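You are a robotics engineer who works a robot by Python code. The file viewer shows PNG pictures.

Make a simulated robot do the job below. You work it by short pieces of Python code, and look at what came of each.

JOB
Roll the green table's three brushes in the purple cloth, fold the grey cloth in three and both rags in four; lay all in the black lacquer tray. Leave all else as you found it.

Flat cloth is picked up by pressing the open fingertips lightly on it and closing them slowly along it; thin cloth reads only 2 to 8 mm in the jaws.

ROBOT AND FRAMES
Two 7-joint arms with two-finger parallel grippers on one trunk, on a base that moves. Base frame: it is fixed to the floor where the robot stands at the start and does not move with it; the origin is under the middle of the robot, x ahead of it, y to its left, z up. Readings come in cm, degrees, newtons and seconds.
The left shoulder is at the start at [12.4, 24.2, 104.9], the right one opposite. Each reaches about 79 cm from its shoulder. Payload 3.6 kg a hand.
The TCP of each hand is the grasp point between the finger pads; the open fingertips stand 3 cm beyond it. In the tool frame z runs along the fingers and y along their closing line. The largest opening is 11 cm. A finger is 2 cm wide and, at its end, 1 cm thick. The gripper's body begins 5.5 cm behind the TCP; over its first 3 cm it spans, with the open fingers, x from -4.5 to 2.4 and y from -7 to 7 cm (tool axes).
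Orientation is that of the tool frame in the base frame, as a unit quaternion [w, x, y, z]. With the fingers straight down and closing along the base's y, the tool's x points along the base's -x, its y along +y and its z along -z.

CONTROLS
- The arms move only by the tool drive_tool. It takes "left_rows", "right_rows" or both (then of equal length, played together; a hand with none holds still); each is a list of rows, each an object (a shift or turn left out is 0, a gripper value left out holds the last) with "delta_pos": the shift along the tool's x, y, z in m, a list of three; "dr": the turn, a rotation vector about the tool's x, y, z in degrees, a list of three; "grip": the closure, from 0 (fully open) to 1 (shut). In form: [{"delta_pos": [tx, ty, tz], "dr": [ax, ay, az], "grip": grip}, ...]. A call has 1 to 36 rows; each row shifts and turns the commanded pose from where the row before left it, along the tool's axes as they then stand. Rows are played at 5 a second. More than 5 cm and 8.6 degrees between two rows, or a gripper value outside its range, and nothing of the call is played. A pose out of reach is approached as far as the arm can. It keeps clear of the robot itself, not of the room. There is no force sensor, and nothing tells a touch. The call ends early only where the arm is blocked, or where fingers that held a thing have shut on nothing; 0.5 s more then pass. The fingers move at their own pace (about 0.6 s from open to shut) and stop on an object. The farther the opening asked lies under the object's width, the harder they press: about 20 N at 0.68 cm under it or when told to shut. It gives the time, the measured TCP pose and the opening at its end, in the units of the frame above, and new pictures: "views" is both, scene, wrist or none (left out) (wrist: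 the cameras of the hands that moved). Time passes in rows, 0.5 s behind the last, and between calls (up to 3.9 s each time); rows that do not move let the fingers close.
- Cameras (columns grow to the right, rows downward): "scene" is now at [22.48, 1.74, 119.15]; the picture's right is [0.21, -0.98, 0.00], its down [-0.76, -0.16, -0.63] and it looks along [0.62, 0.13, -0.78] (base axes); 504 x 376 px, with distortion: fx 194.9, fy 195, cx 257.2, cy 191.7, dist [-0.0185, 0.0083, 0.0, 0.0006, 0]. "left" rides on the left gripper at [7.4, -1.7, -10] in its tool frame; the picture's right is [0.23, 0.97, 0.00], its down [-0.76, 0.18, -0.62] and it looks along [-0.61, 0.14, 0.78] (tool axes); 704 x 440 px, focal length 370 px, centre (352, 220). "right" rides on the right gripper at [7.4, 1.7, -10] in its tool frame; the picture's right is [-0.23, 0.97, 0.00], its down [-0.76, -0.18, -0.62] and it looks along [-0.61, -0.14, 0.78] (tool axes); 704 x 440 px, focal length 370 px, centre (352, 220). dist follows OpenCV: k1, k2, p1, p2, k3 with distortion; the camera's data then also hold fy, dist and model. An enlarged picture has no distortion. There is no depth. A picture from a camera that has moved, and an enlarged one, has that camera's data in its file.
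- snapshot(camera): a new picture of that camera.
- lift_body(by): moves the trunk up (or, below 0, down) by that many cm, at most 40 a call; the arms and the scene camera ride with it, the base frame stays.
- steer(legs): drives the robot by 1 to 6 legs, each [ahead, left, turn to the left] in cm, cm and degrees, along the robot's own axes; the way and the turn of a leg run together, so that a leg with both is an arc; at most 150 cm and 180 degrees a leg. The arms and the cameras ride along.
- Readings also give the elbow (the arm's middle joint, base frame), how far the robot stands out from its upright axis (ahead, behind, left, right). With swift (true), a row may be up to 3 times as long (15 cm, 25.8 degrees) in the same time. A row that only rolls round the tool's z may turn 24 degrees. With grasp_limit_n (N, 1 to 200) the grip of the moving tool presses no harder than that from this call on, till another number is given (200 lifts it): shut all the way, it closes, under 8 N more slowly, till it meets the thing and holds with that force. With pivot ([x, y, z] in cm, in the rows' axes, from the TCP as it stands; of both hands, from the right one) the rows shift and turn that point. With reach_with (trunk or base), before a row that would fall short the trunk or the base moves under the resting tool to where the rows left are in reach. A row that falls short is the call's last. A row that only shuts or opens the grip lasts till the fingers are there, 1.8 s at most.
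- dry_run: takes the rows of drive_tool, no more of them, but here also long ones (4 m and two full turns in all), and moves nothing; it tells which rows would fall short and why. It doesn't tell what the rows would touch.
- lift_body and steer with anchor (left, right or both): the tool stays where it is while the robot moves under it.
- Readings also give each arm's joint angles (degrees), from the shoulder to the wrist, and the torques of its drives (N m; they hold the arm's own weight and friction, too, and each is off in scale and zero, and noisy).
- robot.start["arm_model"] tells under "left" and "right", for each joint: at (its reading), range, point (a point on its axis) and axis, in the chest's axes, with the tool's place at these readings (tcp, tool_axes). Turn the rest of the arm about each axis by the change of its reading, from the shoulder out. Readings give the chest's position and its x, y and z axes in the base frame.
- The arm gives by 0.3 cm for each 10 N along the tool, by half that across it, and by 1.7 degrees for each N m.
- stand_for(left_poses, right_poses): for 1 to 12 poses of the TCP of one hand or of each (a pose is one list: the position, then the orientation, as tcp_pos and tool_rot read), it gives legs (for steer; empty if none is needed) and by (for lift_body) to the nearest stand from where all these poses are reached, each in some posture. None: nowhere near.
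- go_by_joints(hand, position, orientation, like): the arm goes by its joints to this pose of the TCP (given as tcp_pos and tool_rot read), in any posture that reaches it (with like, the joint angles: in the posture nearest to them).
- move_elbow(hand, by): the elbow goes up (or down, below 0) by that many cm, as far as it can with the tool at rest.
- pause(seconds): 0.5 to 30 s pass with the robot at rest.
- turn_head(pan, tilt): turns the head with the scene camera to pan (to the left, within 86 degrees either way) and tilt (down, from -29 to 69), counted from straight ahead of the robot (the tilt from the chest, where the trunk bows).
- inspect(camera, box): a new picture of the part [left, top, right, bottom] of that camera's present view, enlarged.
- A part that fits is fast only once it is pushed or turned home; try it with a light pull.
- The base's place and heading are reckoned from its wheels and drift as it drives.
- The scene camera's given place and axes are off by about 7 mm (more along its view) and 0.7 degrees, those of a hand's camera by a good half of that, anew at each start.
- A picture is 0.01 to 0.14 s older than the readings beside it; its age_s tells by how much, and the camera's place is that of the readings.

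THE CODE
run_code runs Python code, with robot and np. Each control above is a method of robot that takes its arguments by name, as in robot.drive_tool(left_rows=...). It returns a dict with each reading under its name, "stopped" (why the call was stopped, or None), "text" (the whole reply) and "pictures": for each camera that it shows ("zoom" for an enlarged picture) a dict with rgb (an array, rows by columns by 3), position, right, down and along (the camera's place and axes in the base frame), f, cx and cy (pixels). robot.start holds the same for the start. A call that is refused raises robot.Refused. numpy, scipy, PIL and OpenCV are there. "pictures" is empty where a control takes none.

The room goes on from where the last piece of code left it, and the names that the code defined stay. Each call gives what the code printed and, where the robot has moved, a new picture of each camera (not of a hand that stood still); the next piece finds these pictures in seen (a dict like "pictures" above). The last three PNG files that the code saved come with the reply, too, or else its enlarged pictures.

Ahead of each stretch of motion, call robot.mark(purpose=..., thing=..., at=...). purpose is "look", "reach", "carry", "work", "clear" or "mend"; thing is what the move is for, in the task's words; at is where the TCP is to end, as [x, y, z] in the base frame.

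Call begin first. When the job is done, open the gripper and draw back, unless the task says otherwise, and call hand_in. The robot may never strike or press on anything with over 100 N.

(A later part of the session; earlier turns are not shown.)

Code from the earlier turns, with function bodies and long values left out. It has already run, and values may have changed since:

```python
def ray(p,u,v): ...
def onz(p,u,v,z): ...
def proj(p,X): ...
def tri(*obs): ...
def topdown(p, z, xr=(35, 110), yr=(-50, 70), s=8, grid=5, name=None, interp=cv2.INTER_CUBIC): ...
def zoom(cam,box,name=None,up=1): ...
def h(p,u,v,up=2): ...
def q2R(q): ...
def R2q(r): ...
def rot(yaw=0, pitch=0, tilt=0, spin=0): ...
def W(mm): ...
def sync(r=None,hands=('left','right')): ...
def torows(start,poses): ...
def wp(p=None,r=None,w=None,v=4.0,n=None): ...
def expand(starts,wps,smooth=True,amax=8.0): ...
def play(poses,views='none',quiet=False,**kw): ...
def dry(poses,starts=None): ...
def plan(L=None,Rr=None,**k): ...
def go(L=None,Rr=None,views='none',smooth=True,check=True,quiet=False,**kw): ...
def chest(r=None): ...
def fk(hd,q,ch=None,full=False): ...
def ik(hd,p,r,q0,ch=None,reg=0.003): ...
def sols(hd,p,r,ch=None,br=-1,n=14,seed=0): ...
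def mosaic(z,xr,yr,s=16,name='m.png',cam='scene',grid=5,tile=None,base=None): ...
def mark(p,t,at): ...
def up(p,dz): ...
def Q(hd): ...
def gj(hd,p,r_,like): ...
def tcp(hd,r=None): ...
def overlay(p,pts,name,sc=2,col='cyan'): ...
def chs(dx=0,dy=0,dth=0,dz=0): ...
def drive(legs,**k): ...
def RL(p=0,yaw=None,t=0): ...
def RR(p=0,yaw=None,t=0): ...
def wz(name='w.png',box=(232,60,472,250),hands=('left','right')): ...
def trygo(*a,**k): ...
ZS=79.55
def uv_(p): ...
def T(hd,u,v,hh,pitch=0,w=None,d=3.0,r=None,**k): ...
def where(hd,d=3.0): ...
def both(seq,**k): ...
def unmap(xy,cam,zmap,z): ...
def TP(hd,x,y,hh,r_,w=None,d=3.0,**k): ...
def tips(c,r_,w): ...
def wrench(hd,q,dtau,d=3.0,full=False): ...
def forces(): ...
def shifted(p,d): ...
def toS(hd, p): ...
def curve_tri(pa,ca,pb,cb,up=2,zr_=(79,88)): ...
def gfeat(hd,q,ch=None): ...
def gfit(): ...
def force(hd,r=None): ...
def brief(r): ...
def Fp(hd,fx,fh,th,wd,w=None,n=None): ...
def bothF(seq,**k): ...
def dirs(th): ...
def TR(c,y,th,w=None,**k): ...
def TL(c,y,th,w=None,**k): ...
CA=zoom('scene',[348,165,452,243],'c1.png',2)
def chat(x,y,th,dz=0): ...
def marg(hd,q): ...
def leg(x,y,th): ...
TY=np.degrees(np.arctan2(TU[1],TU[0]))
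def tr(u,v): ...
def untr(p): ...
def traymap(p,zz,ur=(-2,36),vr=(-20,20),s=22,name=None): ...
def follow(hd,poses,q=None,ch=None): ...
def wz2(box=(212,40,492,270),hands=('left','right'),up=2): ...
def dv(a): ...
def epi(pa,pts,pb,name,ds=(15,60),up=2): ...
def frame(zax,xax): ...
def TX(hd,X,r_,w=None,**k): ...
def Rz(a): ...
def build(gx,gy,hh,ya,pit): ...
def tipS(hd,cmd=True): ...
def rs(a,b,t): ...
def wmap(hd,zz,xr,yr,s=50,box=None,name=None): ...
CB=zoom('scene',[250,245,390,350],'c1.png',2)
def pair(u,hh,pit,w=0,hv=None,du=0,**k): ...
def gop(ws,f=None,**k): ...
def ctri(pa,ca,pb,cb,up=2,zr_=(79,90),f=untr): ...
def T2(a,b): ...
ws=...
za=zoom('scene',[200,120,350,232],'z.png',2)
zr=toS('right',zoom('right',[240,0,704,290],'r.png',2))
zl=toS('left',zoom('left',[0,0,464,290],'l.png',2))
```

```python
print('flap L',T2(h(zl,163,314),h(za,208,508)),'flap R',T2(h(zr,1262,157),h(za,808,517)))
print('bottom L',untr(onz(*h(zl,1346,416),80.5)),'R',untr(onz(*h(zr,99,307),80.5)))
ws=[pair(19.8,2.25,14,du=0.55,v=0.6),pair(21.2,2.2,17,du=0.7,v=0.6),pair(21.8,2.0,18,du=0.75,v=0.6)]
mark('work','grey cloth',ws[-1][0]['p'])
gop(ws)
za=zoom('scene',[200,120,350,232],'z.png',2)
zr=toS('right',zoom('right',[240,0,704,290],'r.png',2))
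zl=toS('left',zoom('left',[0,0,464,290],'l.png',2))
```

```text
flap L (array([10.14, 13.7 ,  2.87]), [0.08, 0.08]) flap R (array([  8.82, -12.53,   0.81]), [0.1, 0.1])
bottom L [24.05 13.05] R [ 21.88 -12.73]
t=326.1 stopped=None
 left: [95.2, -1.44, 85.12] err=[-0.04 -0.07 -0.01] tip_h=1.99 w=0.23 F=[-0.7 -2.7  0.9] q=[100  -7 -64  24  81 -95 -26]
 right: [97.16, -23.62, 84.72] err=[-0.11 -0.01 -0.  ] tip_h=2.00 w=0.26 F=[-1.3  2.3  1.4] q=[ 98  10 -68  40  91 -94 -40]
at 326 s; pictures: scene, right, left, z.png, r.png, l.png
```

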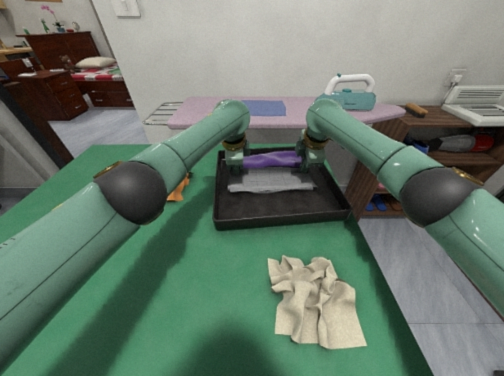

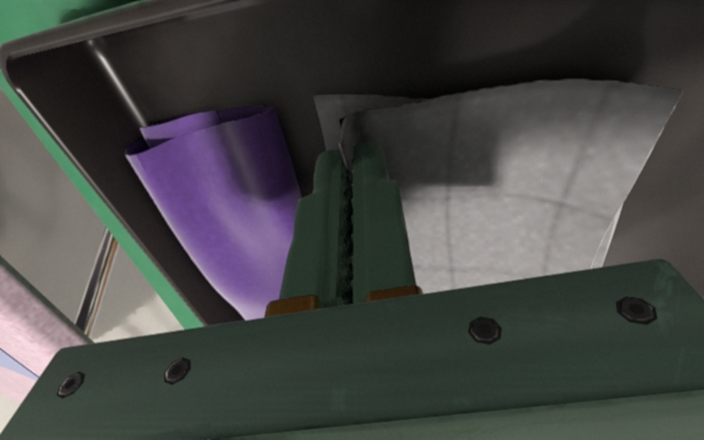

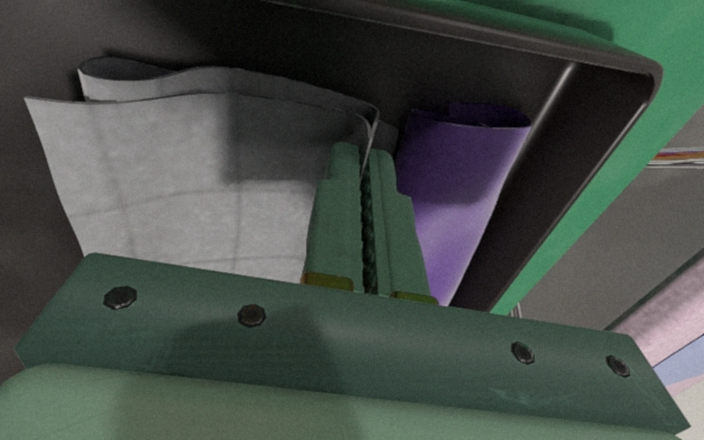

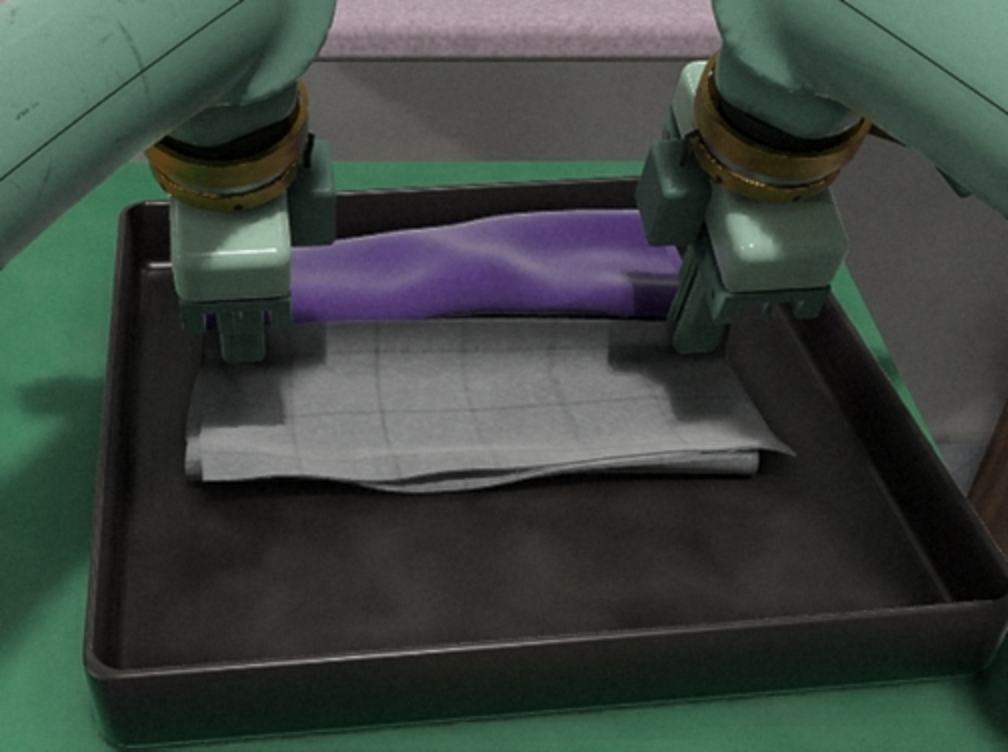

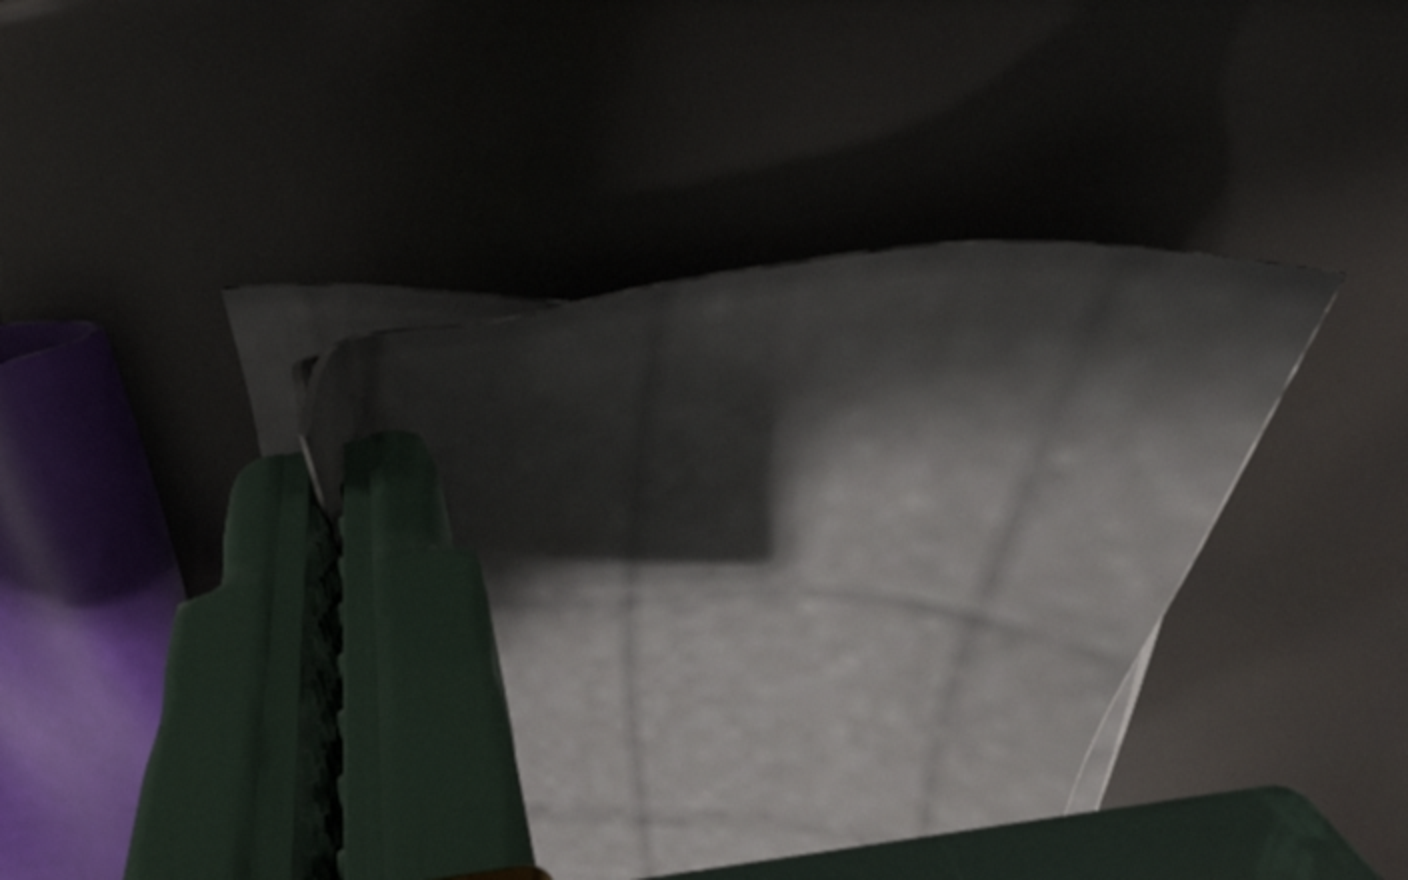

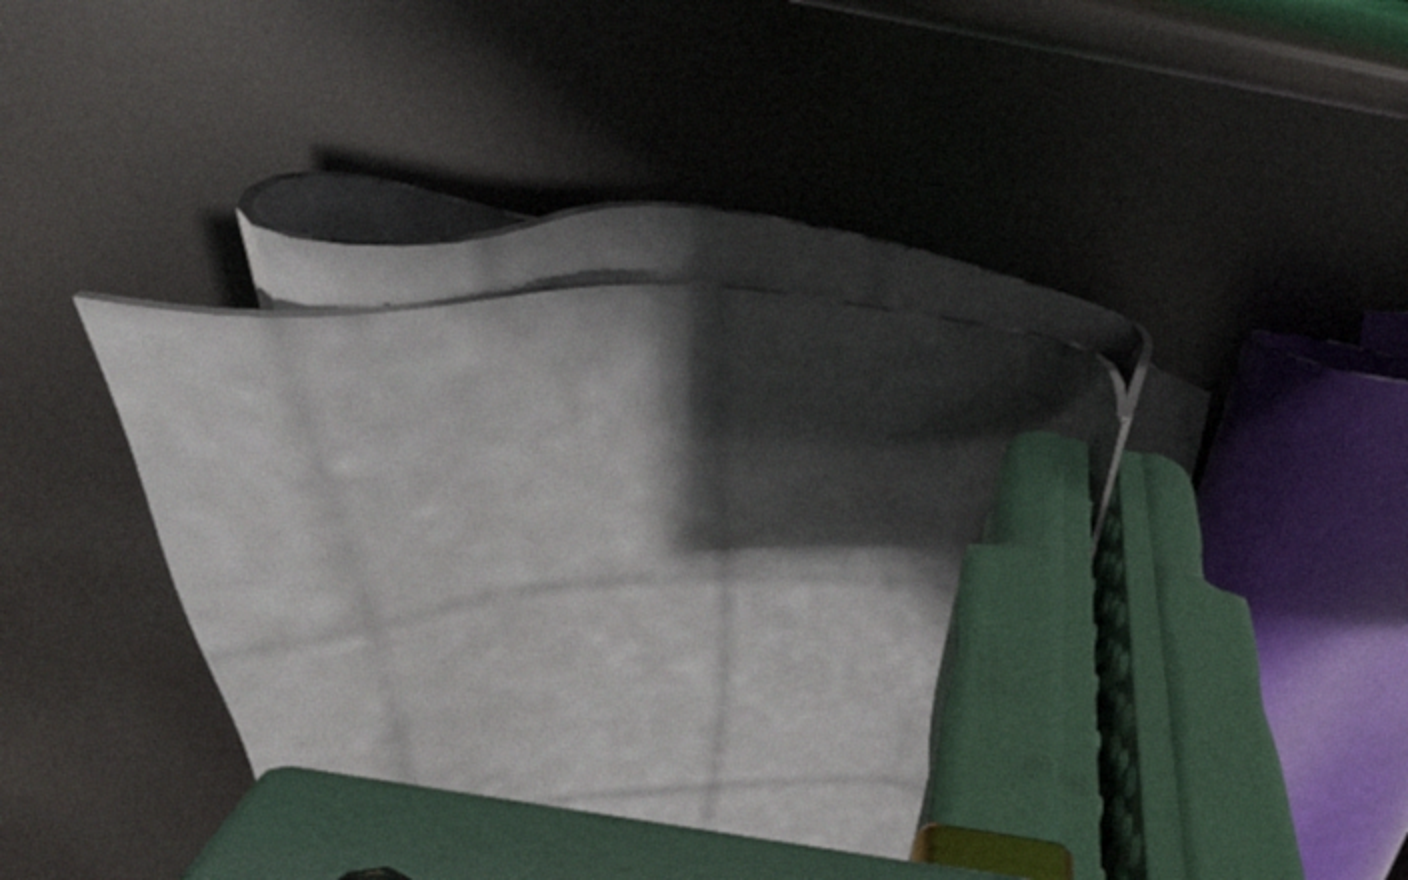

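```python
ws=[pair(22.0,2.5,18,w=2.2,du=0.75,n=3),pair(21.0,6.5,20,w=2.4,du=0.75,v=1.5)]
mark('clear','grey cloth',ws[-1][0]['p'])
gop(ws,trygo)
za=zoom('scene',[200,120,350,232],'z.png',2)
zr=toS('right',zoom('right',[200,0,664,290],'r.png',2))
zl=toS('left',zoom('left',[40,0,504,290],'l.png',2))
```

```text
t=328.1 stopped=None
 left: [94.31, -1.55, 89.52] err=[-0.04 -0.02 -0.08] tip_h=6.42 w=2.24 F=[ 1.   0.3 -0.8] q=[ 101   -1  -62   39   84 -105  -16]
 right: [96.33, -23.74, 89.17] err=[-0.05  0.03 -0.02] tip_h=6.48 w=2.46 F=[ 0.1 -0.3 -0.3] q=[ 100   13  -67   49   93 -101  -33]
at 328 s; pictures: scene, right, left, z.png, r.png, l.png
```

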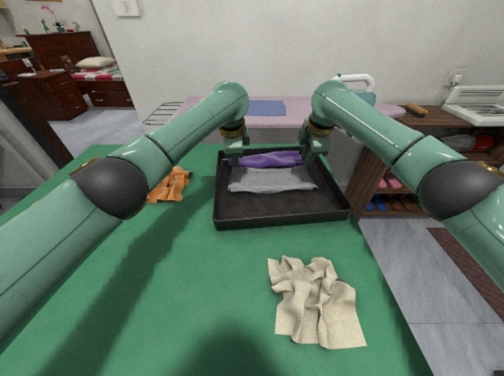

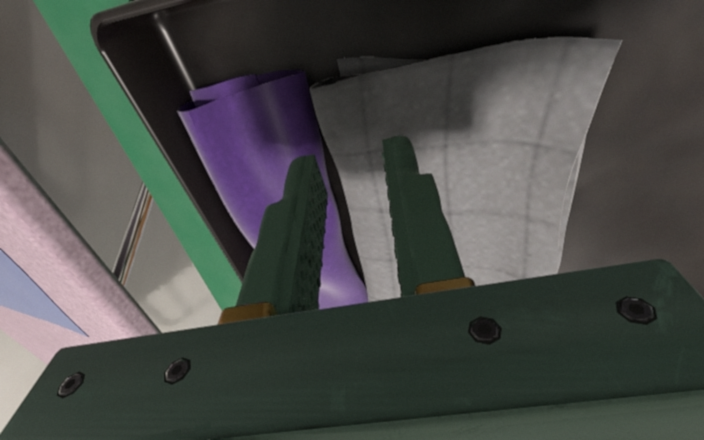

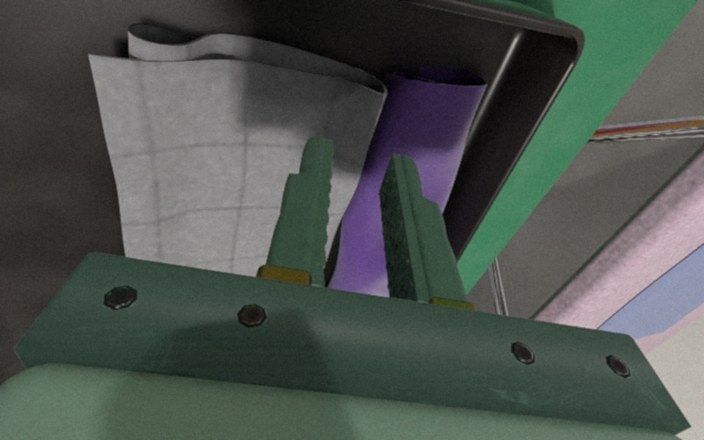

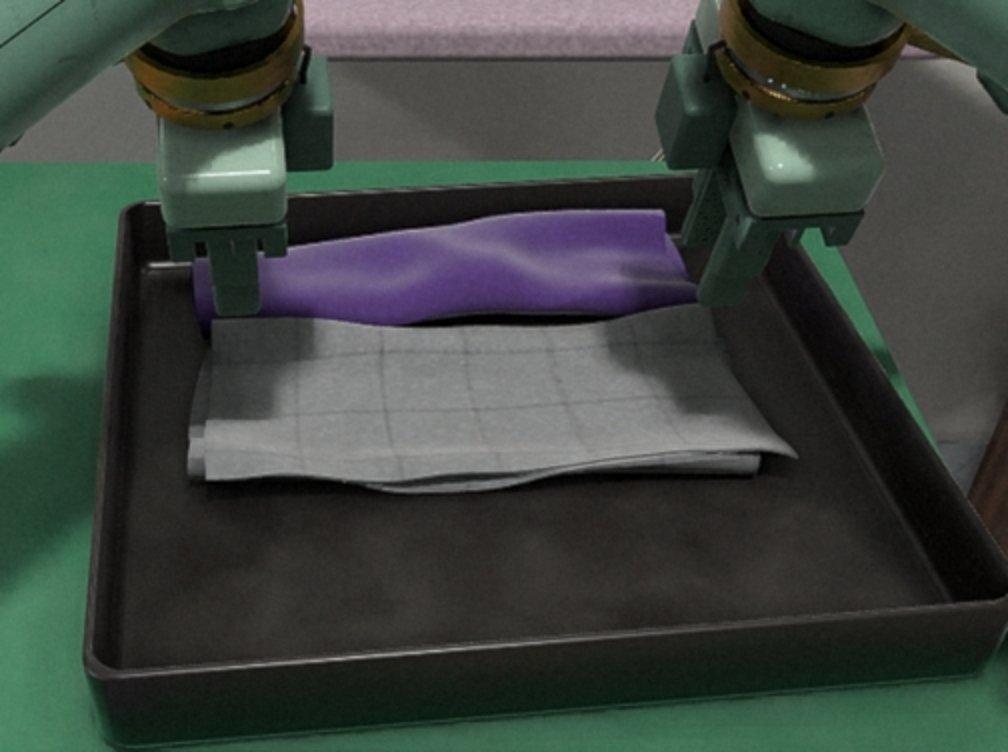

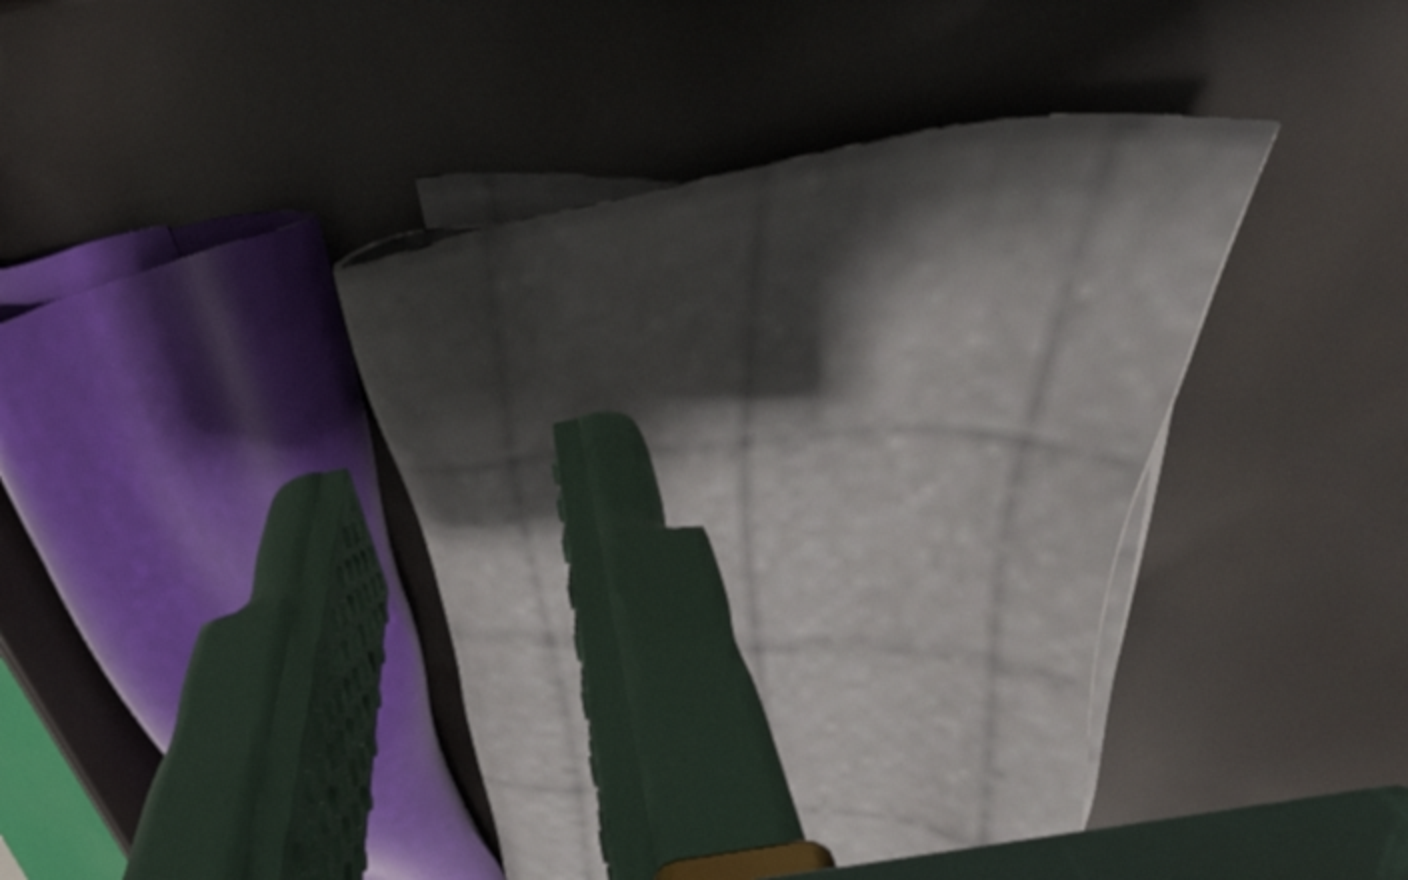

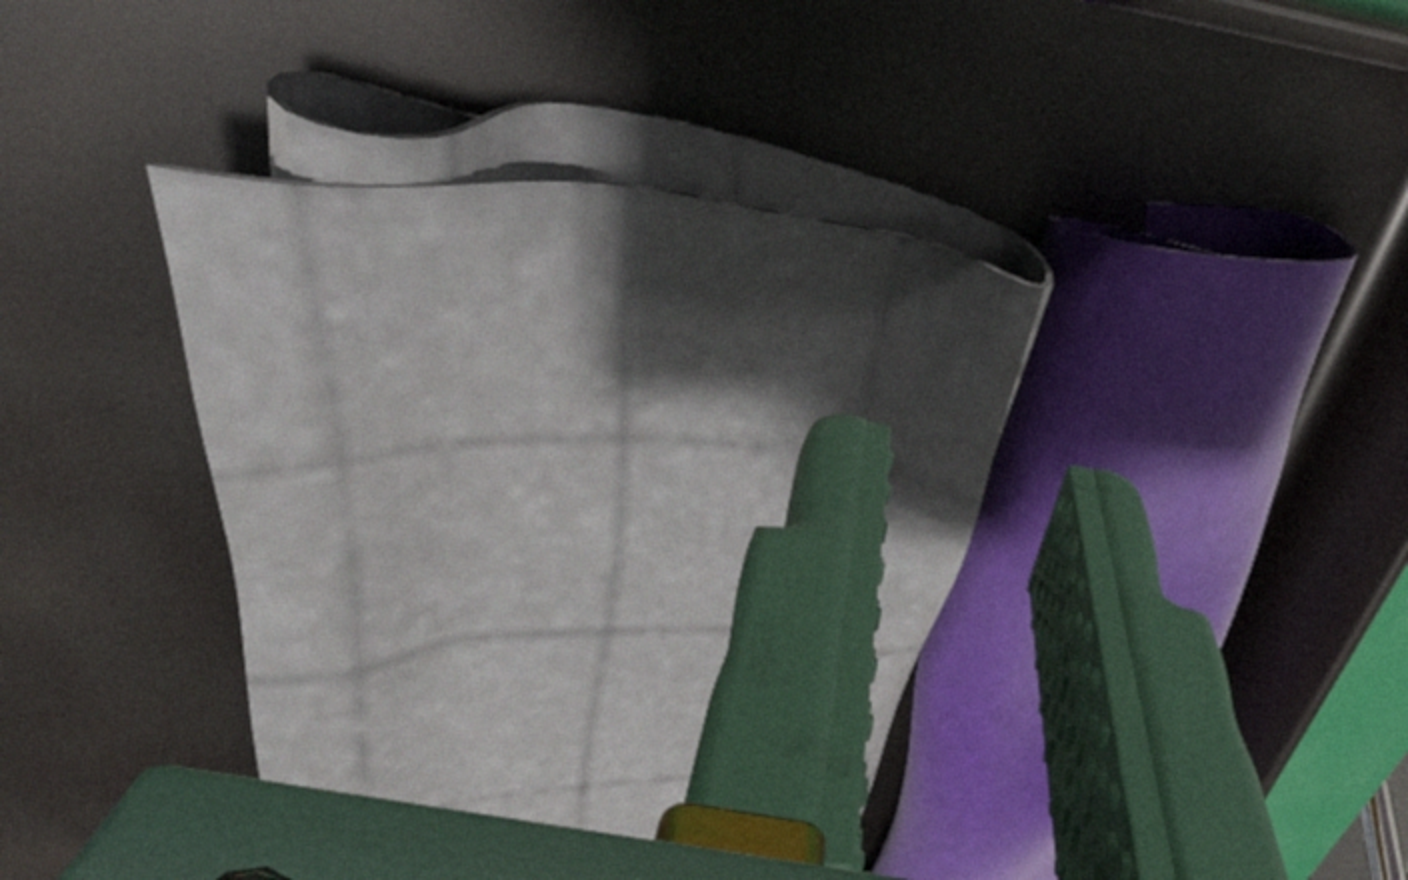

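```python
print('flap L',T2(h(zl,148,166),h(za,207,479)),'loop L',T2(h(zl,268,92),h(za,189,458)),'crease L',T2(h(zl,1050,283),h(za,212,320)))
print('flap R',T2(h(zr,1279,123),h(za,798,457)),'crease R',T2(h(zr,336,268),h(za,708,305)))
print('bottom R',untr(onz(*h(zr,417,181),80.3)))
ctri(za,[(260,478),(330,477),(400,484),(450,484)],zl,[(148,166),(200,430),(230,550),(258,775)])
ctri(za,[(560,470),(620,460),(700,452)],zr,[(1279,123),(1210,300),(1170,420),(1130,510),(1100,620),(1088,740)])
print([untr(onz(*h(za,*a),ZS+0.9)).round(1) for a in [(195,475),(420,493),(600,477),(758,474)]])
_=traymap(za,81.2,name='m.png')
```

```text
flap L (array([12.5 , 13.79,  2.38]), [0.03, 0.03]) loop L (array([13.89, 14.69,  2.42]), [0.1, 0.1]) crease L (array([24.81, 13.42,  2.28]), [0.03, 0.03])
flap R (array([ 11.06, -12.43,   2.43]), [0.15, 0.15]) crease R (array([ 23.41, -12.03,   2.4 ]), [0.22, 0.22])
bottom R [ 22.65 -12.55]
(260, 478) [12.5 11.5] h=2.2 1.8
(330, 477) [12.4  8.4] h=2.0 1.2
(400, 484) [12.2  5.3] h=1.4 0.5
(450, 484) [12.1  3. ] h=1.3 0.3
(560, 470) [12. -2.] h=1.8 0.5
(620, 460) [12.1 -4.7] h=2.0 0.4
(700, 452) [11.8 -8.3] h=2.4 0.8
[array([14.5, 14.5]), array([12.1,  4.4]), array([12.3, -4. ]), array([ 11.7, -11.2])]
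at 328 s; pictures: m.png
```

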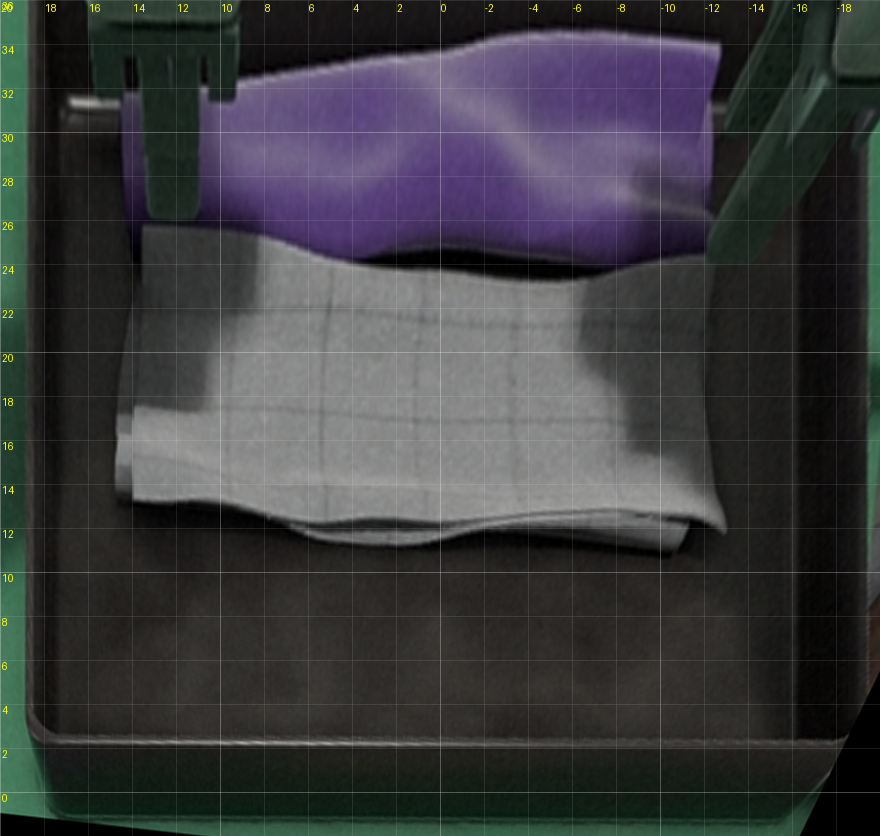

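```python
Lw=[TP('left',*tr(16,12.6),4.5,RL(10,TY),0.0,v=2),TP('left',*tr(15.0,12.6),2.6,RL(7,TY),0,v=1.2),TP('left',*tr(15.0,12.6),1.15,RL(7,TY),0,v=0.7)]
Rw=[TP('right',*tr(14.3,-9.3),4.5,RR(8,TY),0.0,v=2),TP('right',*tr(13.0,-9.2),2.6,RR(4,TY),0,v=1.2),TP('right',*tr(13.0,-9.2),1.1,RR(4,TY),0,v=0.7)]
mark('work','grey cloth',Lw[-1]['p'])
trygo(Lw,Rw)
for nm,a in dict(NL=(183,633),NR=(838,720),FL=(131,95),FR=(573,105)).items(): print(nm,onz(*h(CB,*a),ZS+0.1))
print('FL tri',tri(h(CB,131,95),h(CA,67,161)),'NR',tri(h(CB,838,720),h(CA,947,655)),onz(*h(CA,947,655),ZS+.1),onz(*h(CA,275,597),ZS+.1))
print('table right edge',onz(*h(CB,848,0),ZS),onz(*h(CB,1007,318),ZS))
```

```text
t=330.8 stopped=None
 left: [88.22, -2.13, 84.4] err=[-0.06  0.04 -0.01] tip_h=1.14 w=0.0 F=[-0.5  0.3 -0.7] q=[  93    3  -61   51   97 -120   -2]
 right: [89.72, -23.89, 84.48] err=[-0.16  0.09  0.52] tip_h=1.62 w=0.0 F=[-0.7  0.7 11.2] q=[  96   16  -69   56  109 -117  -21]
NL [ 52.4  -14.5   79.65]
NR [ 51.73 -29.81  79.65]
FL [ 66.48 -12.87  79.65]
FR [ 67.07 -26.89  79.65]
FL tri (array([ 66.1 , -12.86,  80.29]), [0.02, 0.02]) NR (array([ 51.76, -29.84,  79.56]), [0.02, 0.02]) [ 51.73 -29.74  79.65] [ 52.43 -14.46  79.65]
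table right edge [ 71.64 -37.04  79.55] [ 61.34 -37.83  79.55]
at 331 s; pictures: scene, right, left
```

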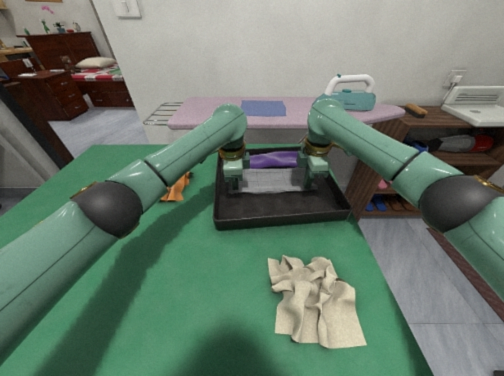

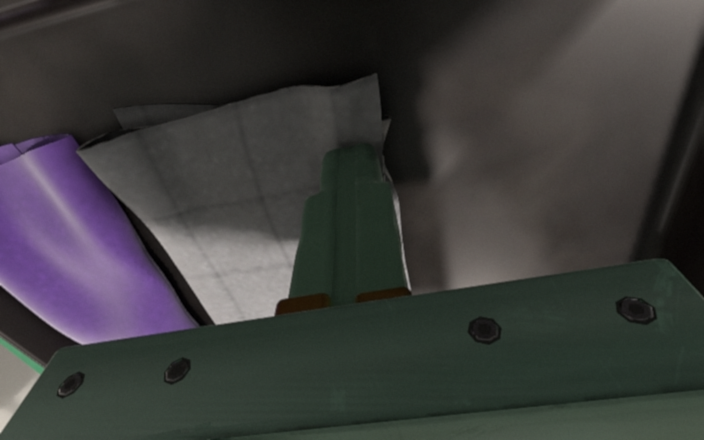

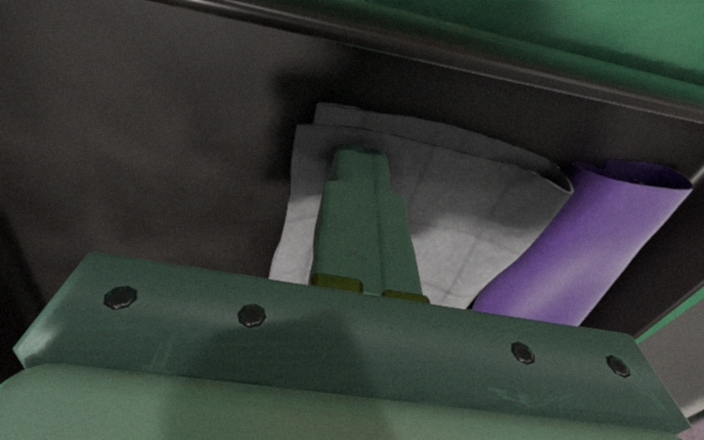

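```python
def best(hd,t,ch,seeds=((95,20,-75,90,120,-125,20),(80,0,-60,110,90,-120,60),(110,-10,-90,110,130,-130,60),(80,60,-40,110,120,-110,0))):
    bst=None
    for s0 in seeds:
        q,e=ik(hd,t['p'],t['r'],np.array(s0,float),ch,reg=0.0005);m_=marg(hd,q).min()
        if bst is None or (e<0.05,m_)>(bst[1]<0.05,bst[2]): bst=(q,e,m_)
    return bst
def RY(lean,yaw=3,pit=0,cam=1):  # closing along y; lean>0: fingers point to +y; cam=1: camera toward the robot
    return rot(yaw,pit,lean,0 if cam==1 else 180)
tests=[('NR',TP('right',49.5,-34,0,RR(-12,3))),('FL',TP('left',70,-13.3,0,RL(0,3))),('NL',TP('left',49.7,-13.3,0,RL(0,3))),('FR',TP('right',70,-34,0,RR(0,3))),
('pinL',TP('left',60,-14,0,RL(0,3))),('pinR',TP('right',60,-33,0,RR(0,3))),('layL',TP('left',58,-21,1,RL(15,3))),('layR',TP('right',58,-40,1,RR(15,3))),
('edge',TP('right',63,-38,0.5,RY(55))),('edgeb',TP('right',63,-38,0.5,RY(55,cam=-1))),('tr1',TP('right',*tr(6,12),1.5,RY(25,TY))),('tr1h',TP('right',*tr(6,5),22,RY(25,TY,15))),('tr2',TP('right',*tr(6,-6),1.5,RY(25,TY))),('org',TP('left',88,24,2,RL(25,10)))]
for b in [(20.6,-13.6,3.6),(16,-20,2),(17,-18,6),(16,-22,8)]:
    ch=chat(*b);s_=''
    for nm,t in tests:
        hd='left' if nm in('FL','NL','pinL','layL','org') else 'right';q,e,m_=best(hd,t,ch);s_+=f' {nm}:{e:.1f}/{m_:.0f}'
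    print(b,s_)
```

```text
(20.6, -13.6, 3.6)  NR:3.4/1 FL:0.0/30 NL:0.0/15 FR:0.0/25 pinL:0.0/31 pinR:0.0/3 layL:0.0/15 layR:4.8/1 edge:0.0/18 edgeb:0.0/19 tr1:0.0/33 tr1h:0.0/40 tr2:0.0/42 org:0.0/62
(16, -20, 2)  NR:0.0/6 FL:0.0/40 NL:0.0/10 FR:0.0/40 pinL:0.0/31 pinR:0.0/18 layL:0.0/27 layR:1.0/1 edge:0.0/30 edgeb:0.0/30 tr1:0.1/1 tr1h:0.0/27 tr2:0.0/36 org:0.0/59
(17, -18, 6)  NR:0.9/1 FL:0.0/31 NL:0.0/15 FR:0.0/33 pinL:0.0/35 pinR:0.0/11 layL:0.0/22 layR:3.1/1 edge:0.0/25 edgeb:0.0/26 tr1:0.0/24 tr1h:0.0/38 tr2:0.0/43 org:0.0/59
(16, -22, 8)  NR:0.0/1 FL:0.0/33 NL:0.0/14 FR:0.0/35 pinL:0.0/35 pinR:0.0/14 layL:0.0/27 layR:2.7/1 edge:0.0/27 edgeb:0.0/27 tr1:0.0/18 tr1h:0.0/35 tr2:0.0/43 org:0.0/44
at 331 s; pictures: none, as the robot has not moved
```

```python
Lw=[TP('left',*tr(14.8,12.6),5,RL(7,TY),0,v=1.6),TP('left',80,-3,9,RL(5,8),0),TP('left',69.5,-6,8,RL(0,6),0,v=3)]
Rw=[TP('right',*tr(12.8,-9.2),5.5,RR(4,TY),0,v=1.6),TP('right',76,-24,9,RR(2,8),0),TP('right',59,-22.5,8,RR(-4,6),0,v=3.5)]
mark('clear','grey cloth',Lw[-1]['p'])
go(Lw,Rw)
zg=zoom('scene',[200,120,350,232],'z.png',2)
mark('reach','cream rag',[65,-14,91])
r=drive([leg(16,-18,0)])
print(tipS('left')-[0,0,ZS],tipS('right')-[0,0,ZS])
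```

```text
t=333.7 stopped=None
 left: [69.53, -6.05, 91.2] err=[ 0.03 -0.05 -0.08] tip_h=7.92 w=0.0 F=[ 0.1 -0.4 -0.5] q=[ 103   19  -76  102  136 -131   42]
 right: [58.63, -22.63, 90.89] err=[-0.13 -0.13  0.03] tip_h=8.03 w=0.0 F=[ 0.  -0.2  0.1] q=[ 112   36  -84  132  141 -114   42]
None [15.73, -17.71, 0.2] [26.25, -17.91, 105.3]
t=335.1 stopped=None
 left: [65.31, -13.51, 91.21] err=[0. 0. 0.] tip_h=7.93 w=0.0 F=[-0.   0.3  0.1] q=[ 103   19  -76  102  137 -131   42]
 right: [53.41, -29.38, 90.85] err=[0. 0. 0.] tip_h=7.99 w=0.0 F=[-0.1 -0.   0.1] q=[ 112   36  -84  132  141 -114   42]
[ 65.31 -13.5    7.93] [ 53.65 -29.36   7.99]
at 335 s; pictures: scene, right, left, z.png
```

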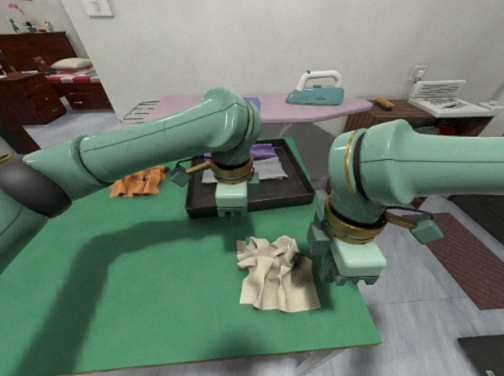

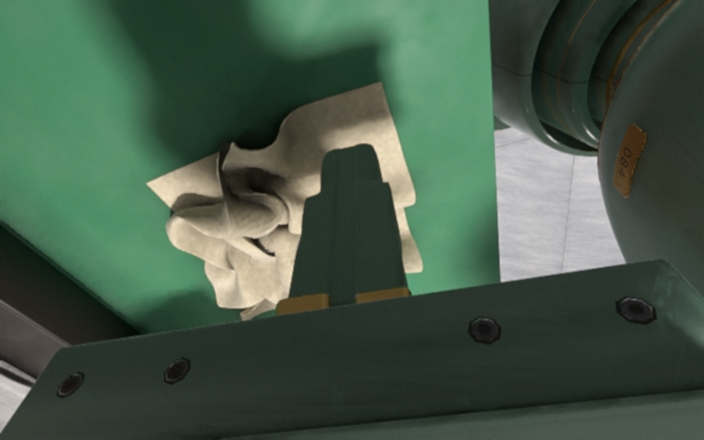

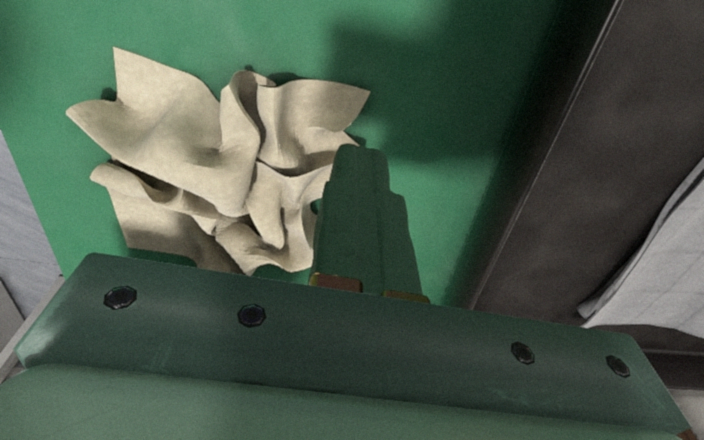

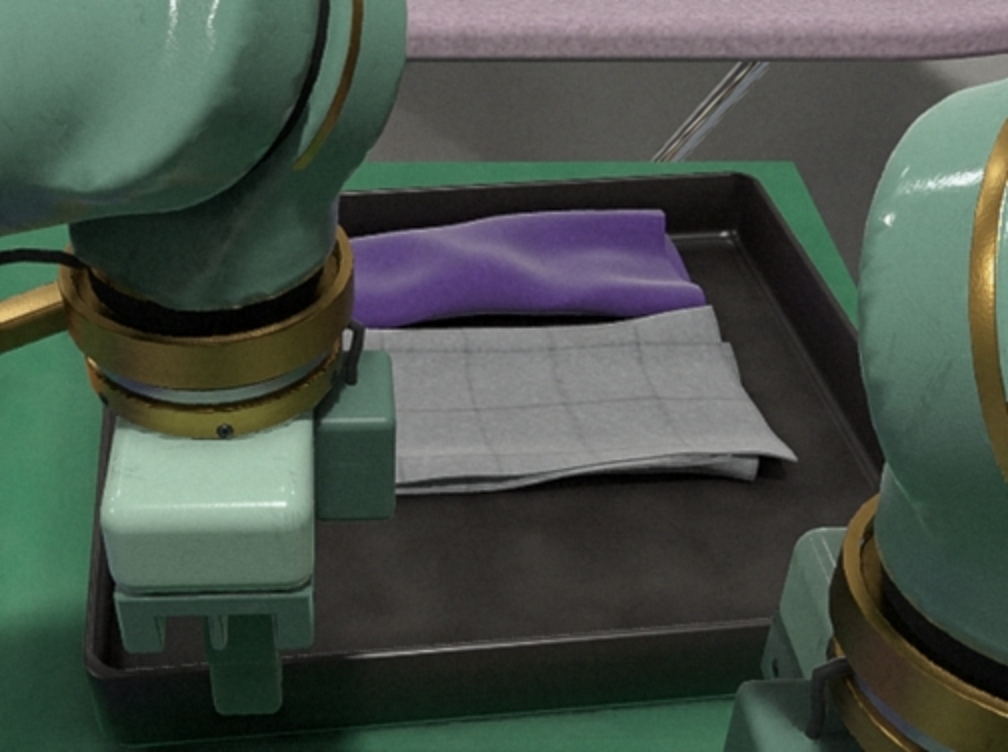

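```python
wl=toS('left',seen['left']);wr=toS('right',seen['right'])
print('L cam: NL',onz(wl,113,46,ZS+.1),'FL',onz(wl,370,91,ZS+.1),onz(wl,370,91,ZS+.7),'NR',onz(wl,127,247,ZS+.1))
print('R cam: NR',onz(wr,381,82,ZS+.1),'FR',onz(wr,146,183,ZS+.1),'NL',onz(wr,422,271,ZS+.1))
m=mosaic(ZS+0.1,(42,80),(-42,-4),s=22,name='m.png',tile=110)
```

```text
L cam: NL [ 52.27 -14.58  79.65] FL [ 66.26 -13.22  79.65] [ 66.17 -13.02  80.25] NR [ 51.59 -29.91  79.65]
R cam: NR [ 51.49 -29.63  79.65] FR [ 67.31 -26.45  79.65] NL [ 50.29 -13.73  79.65]
at 335 s; pictures: m.png
```

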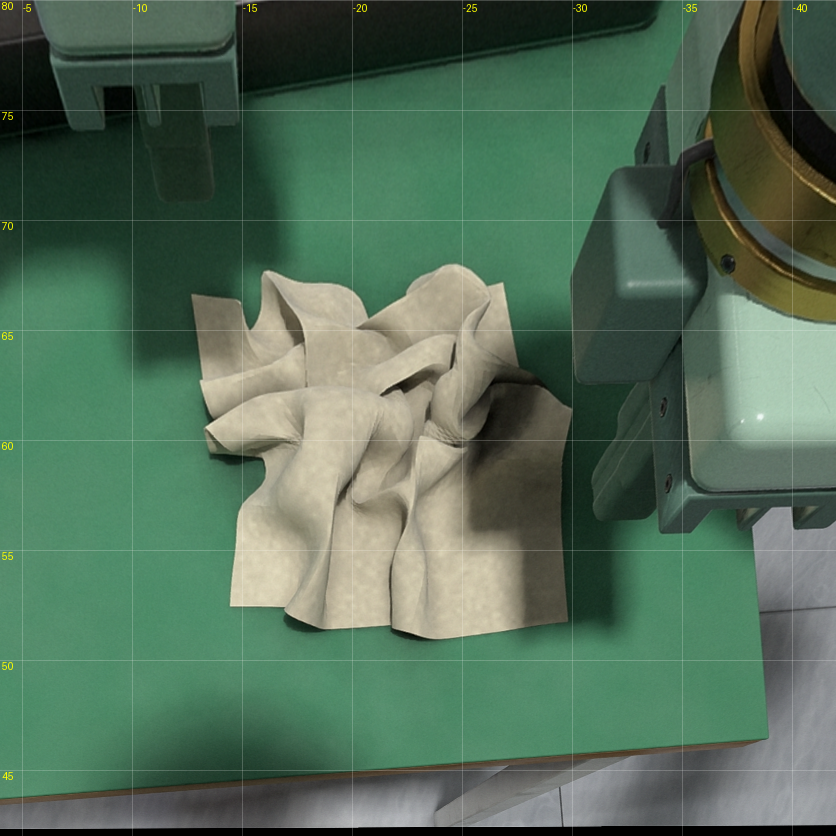

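```python
pL=(65.0,-14.25);pR=(53.2,-28.1)
Lw=[TP('left',*pL,2.0,RL(0,4),0,v=2.5),TP('left',*pL,-0.15,RL(0,4),0,v=0.8)]
Rw=[TP('right',*pR,2.0,RR(-4,4),0,v=2.5),TP('right',*pR,-0.1,RR(-4,4),0,v=0.8)]
mark('reach','cream rag',Lw[-1]['p'])
go(Lw,Rw)
```

```text
t=336.6 stopped=None
 left: [64.98, -14.34, 83.36] err=[-0.02 -0.09  0.23] tip_h=0.08 w=0.0 F=[1.6 0.7 5. ] q=[  91   18  -76  102  122 -127   40]
 right: [52.92, -28.11, 83.11] err=[-0.04 -0.    0.35] tip_h=0.25 w=0.0 F=[-1.1 -1.6 10.6] q=[ 100   34  -89  132  124 -111   41]
at 337 s; pictures: scene, right, left
```

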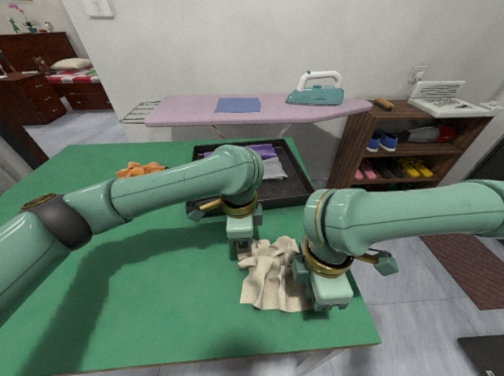

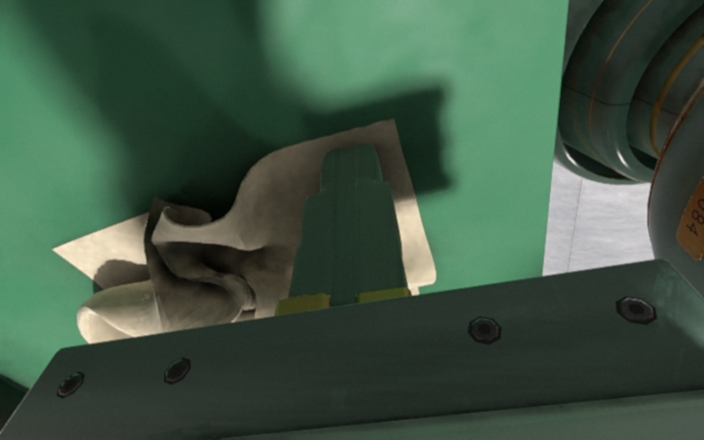

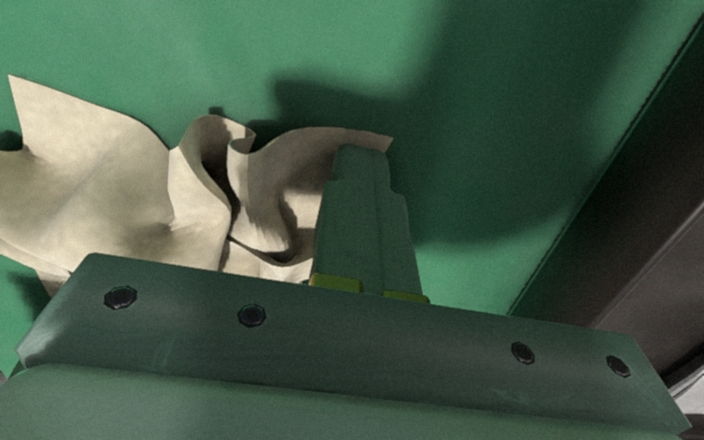

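```python
pL=(69.0,-12.6);pR=(51.9,-32.2)
Lw=[TP('left',65.3,-14.1,-0.15,RL(0,4),0,n=1),TP('left',*pL,-0.15,RL(0,4),0,n=7)]
Rw=[TP('right',53.1,-28.4,0.06,RR(-4,4),0,n=1),TP('right',*pR,0.08,RR(-6,4),0,n=7)]
mark('work','cream rag',Lw[-1]['p'])
go(Lw,Rw)
za=zoom('scene',[210,200,370,330],'z.png',2)
```

```text
t=338.7 stopped=None
 left: [68.91, -12.64, 83.34] err=[-0.09 -0.04  0.21] tip_h=0.06 w=0.0 F=[-3.3 -0.7  4.4] q=[  91   18  -73   94  121 -128   32]
 right: [51.75, -32.11, 83.15] err=[-0.01  0.09  0.22] tip_h=0.29 w=0.0 F=[-0.1  1.6  6.6] q=[  99   42  -88  137  126 -112   37]
at 339 s; pictures: scene, right, left, z.png
```

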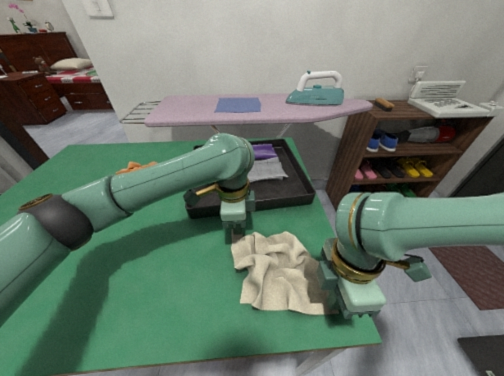

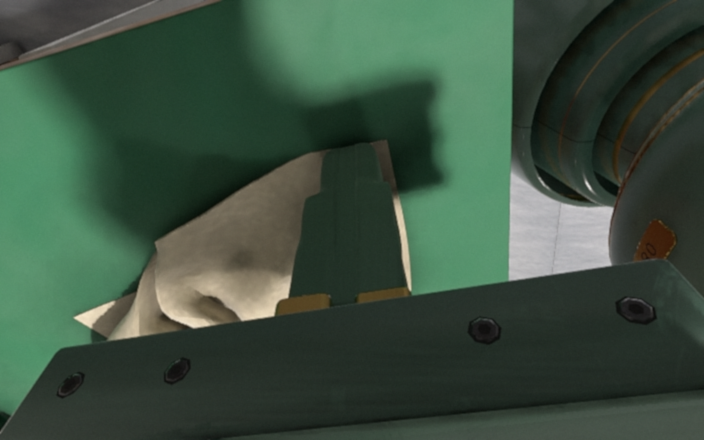

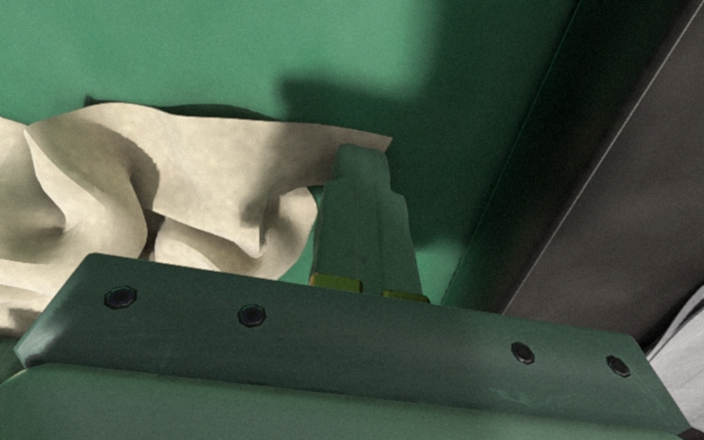

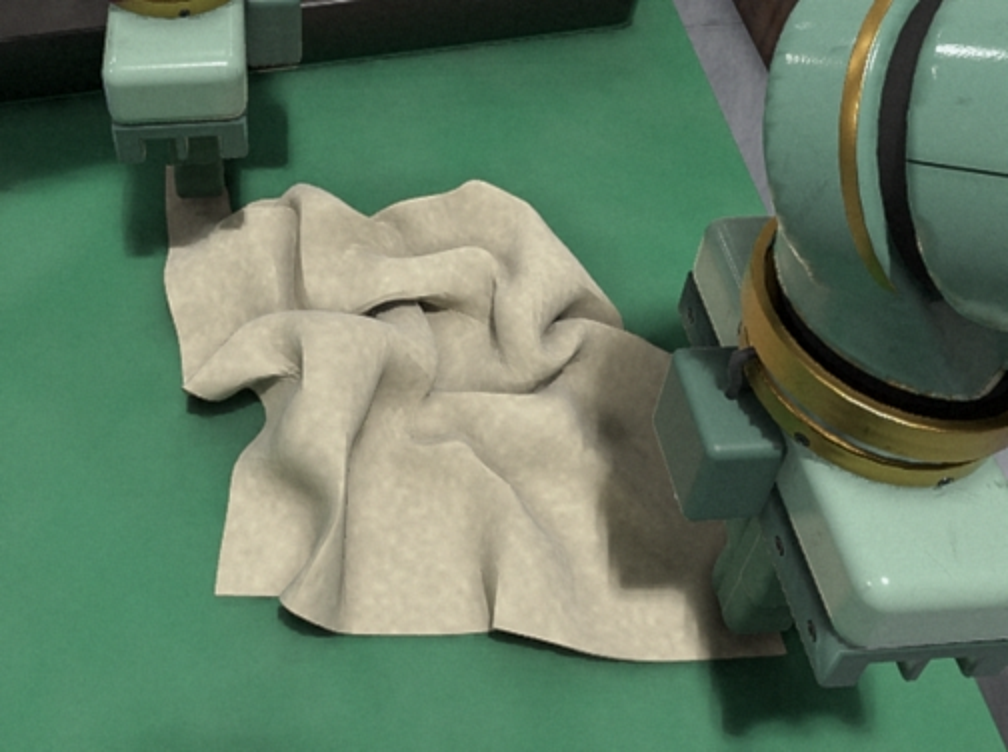

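```python
pL=(70.6,-8.8)
Lw=[TP('left',*pL,-0.15,RL(0,4),0,n=6)]
mark('work','cream rag',Lw[-1]['p'])
go(Lw,None)
za=zoom('scene',[200,200,360,330],'z.png',2)
```

```text
t=340.2 stopped=None
 left: [70.49, -8.96, 83.34] err=[-0.11 -0.16  0.21] tip_h=0.06 w=0.0 F=[-1.7 -2.7  4.6] q=[  89   23  -70   94  121 -129   27]
 right: [51.75, -32.12, 83.15] err=[-0.01  0.08  0.22] tip_h=0.29 w=0.0 F=[0.6 2.5 6.5] q=[  99   42  -88  137  126 -112   37]
at 340 s; pictures: scene, left, z.png
```

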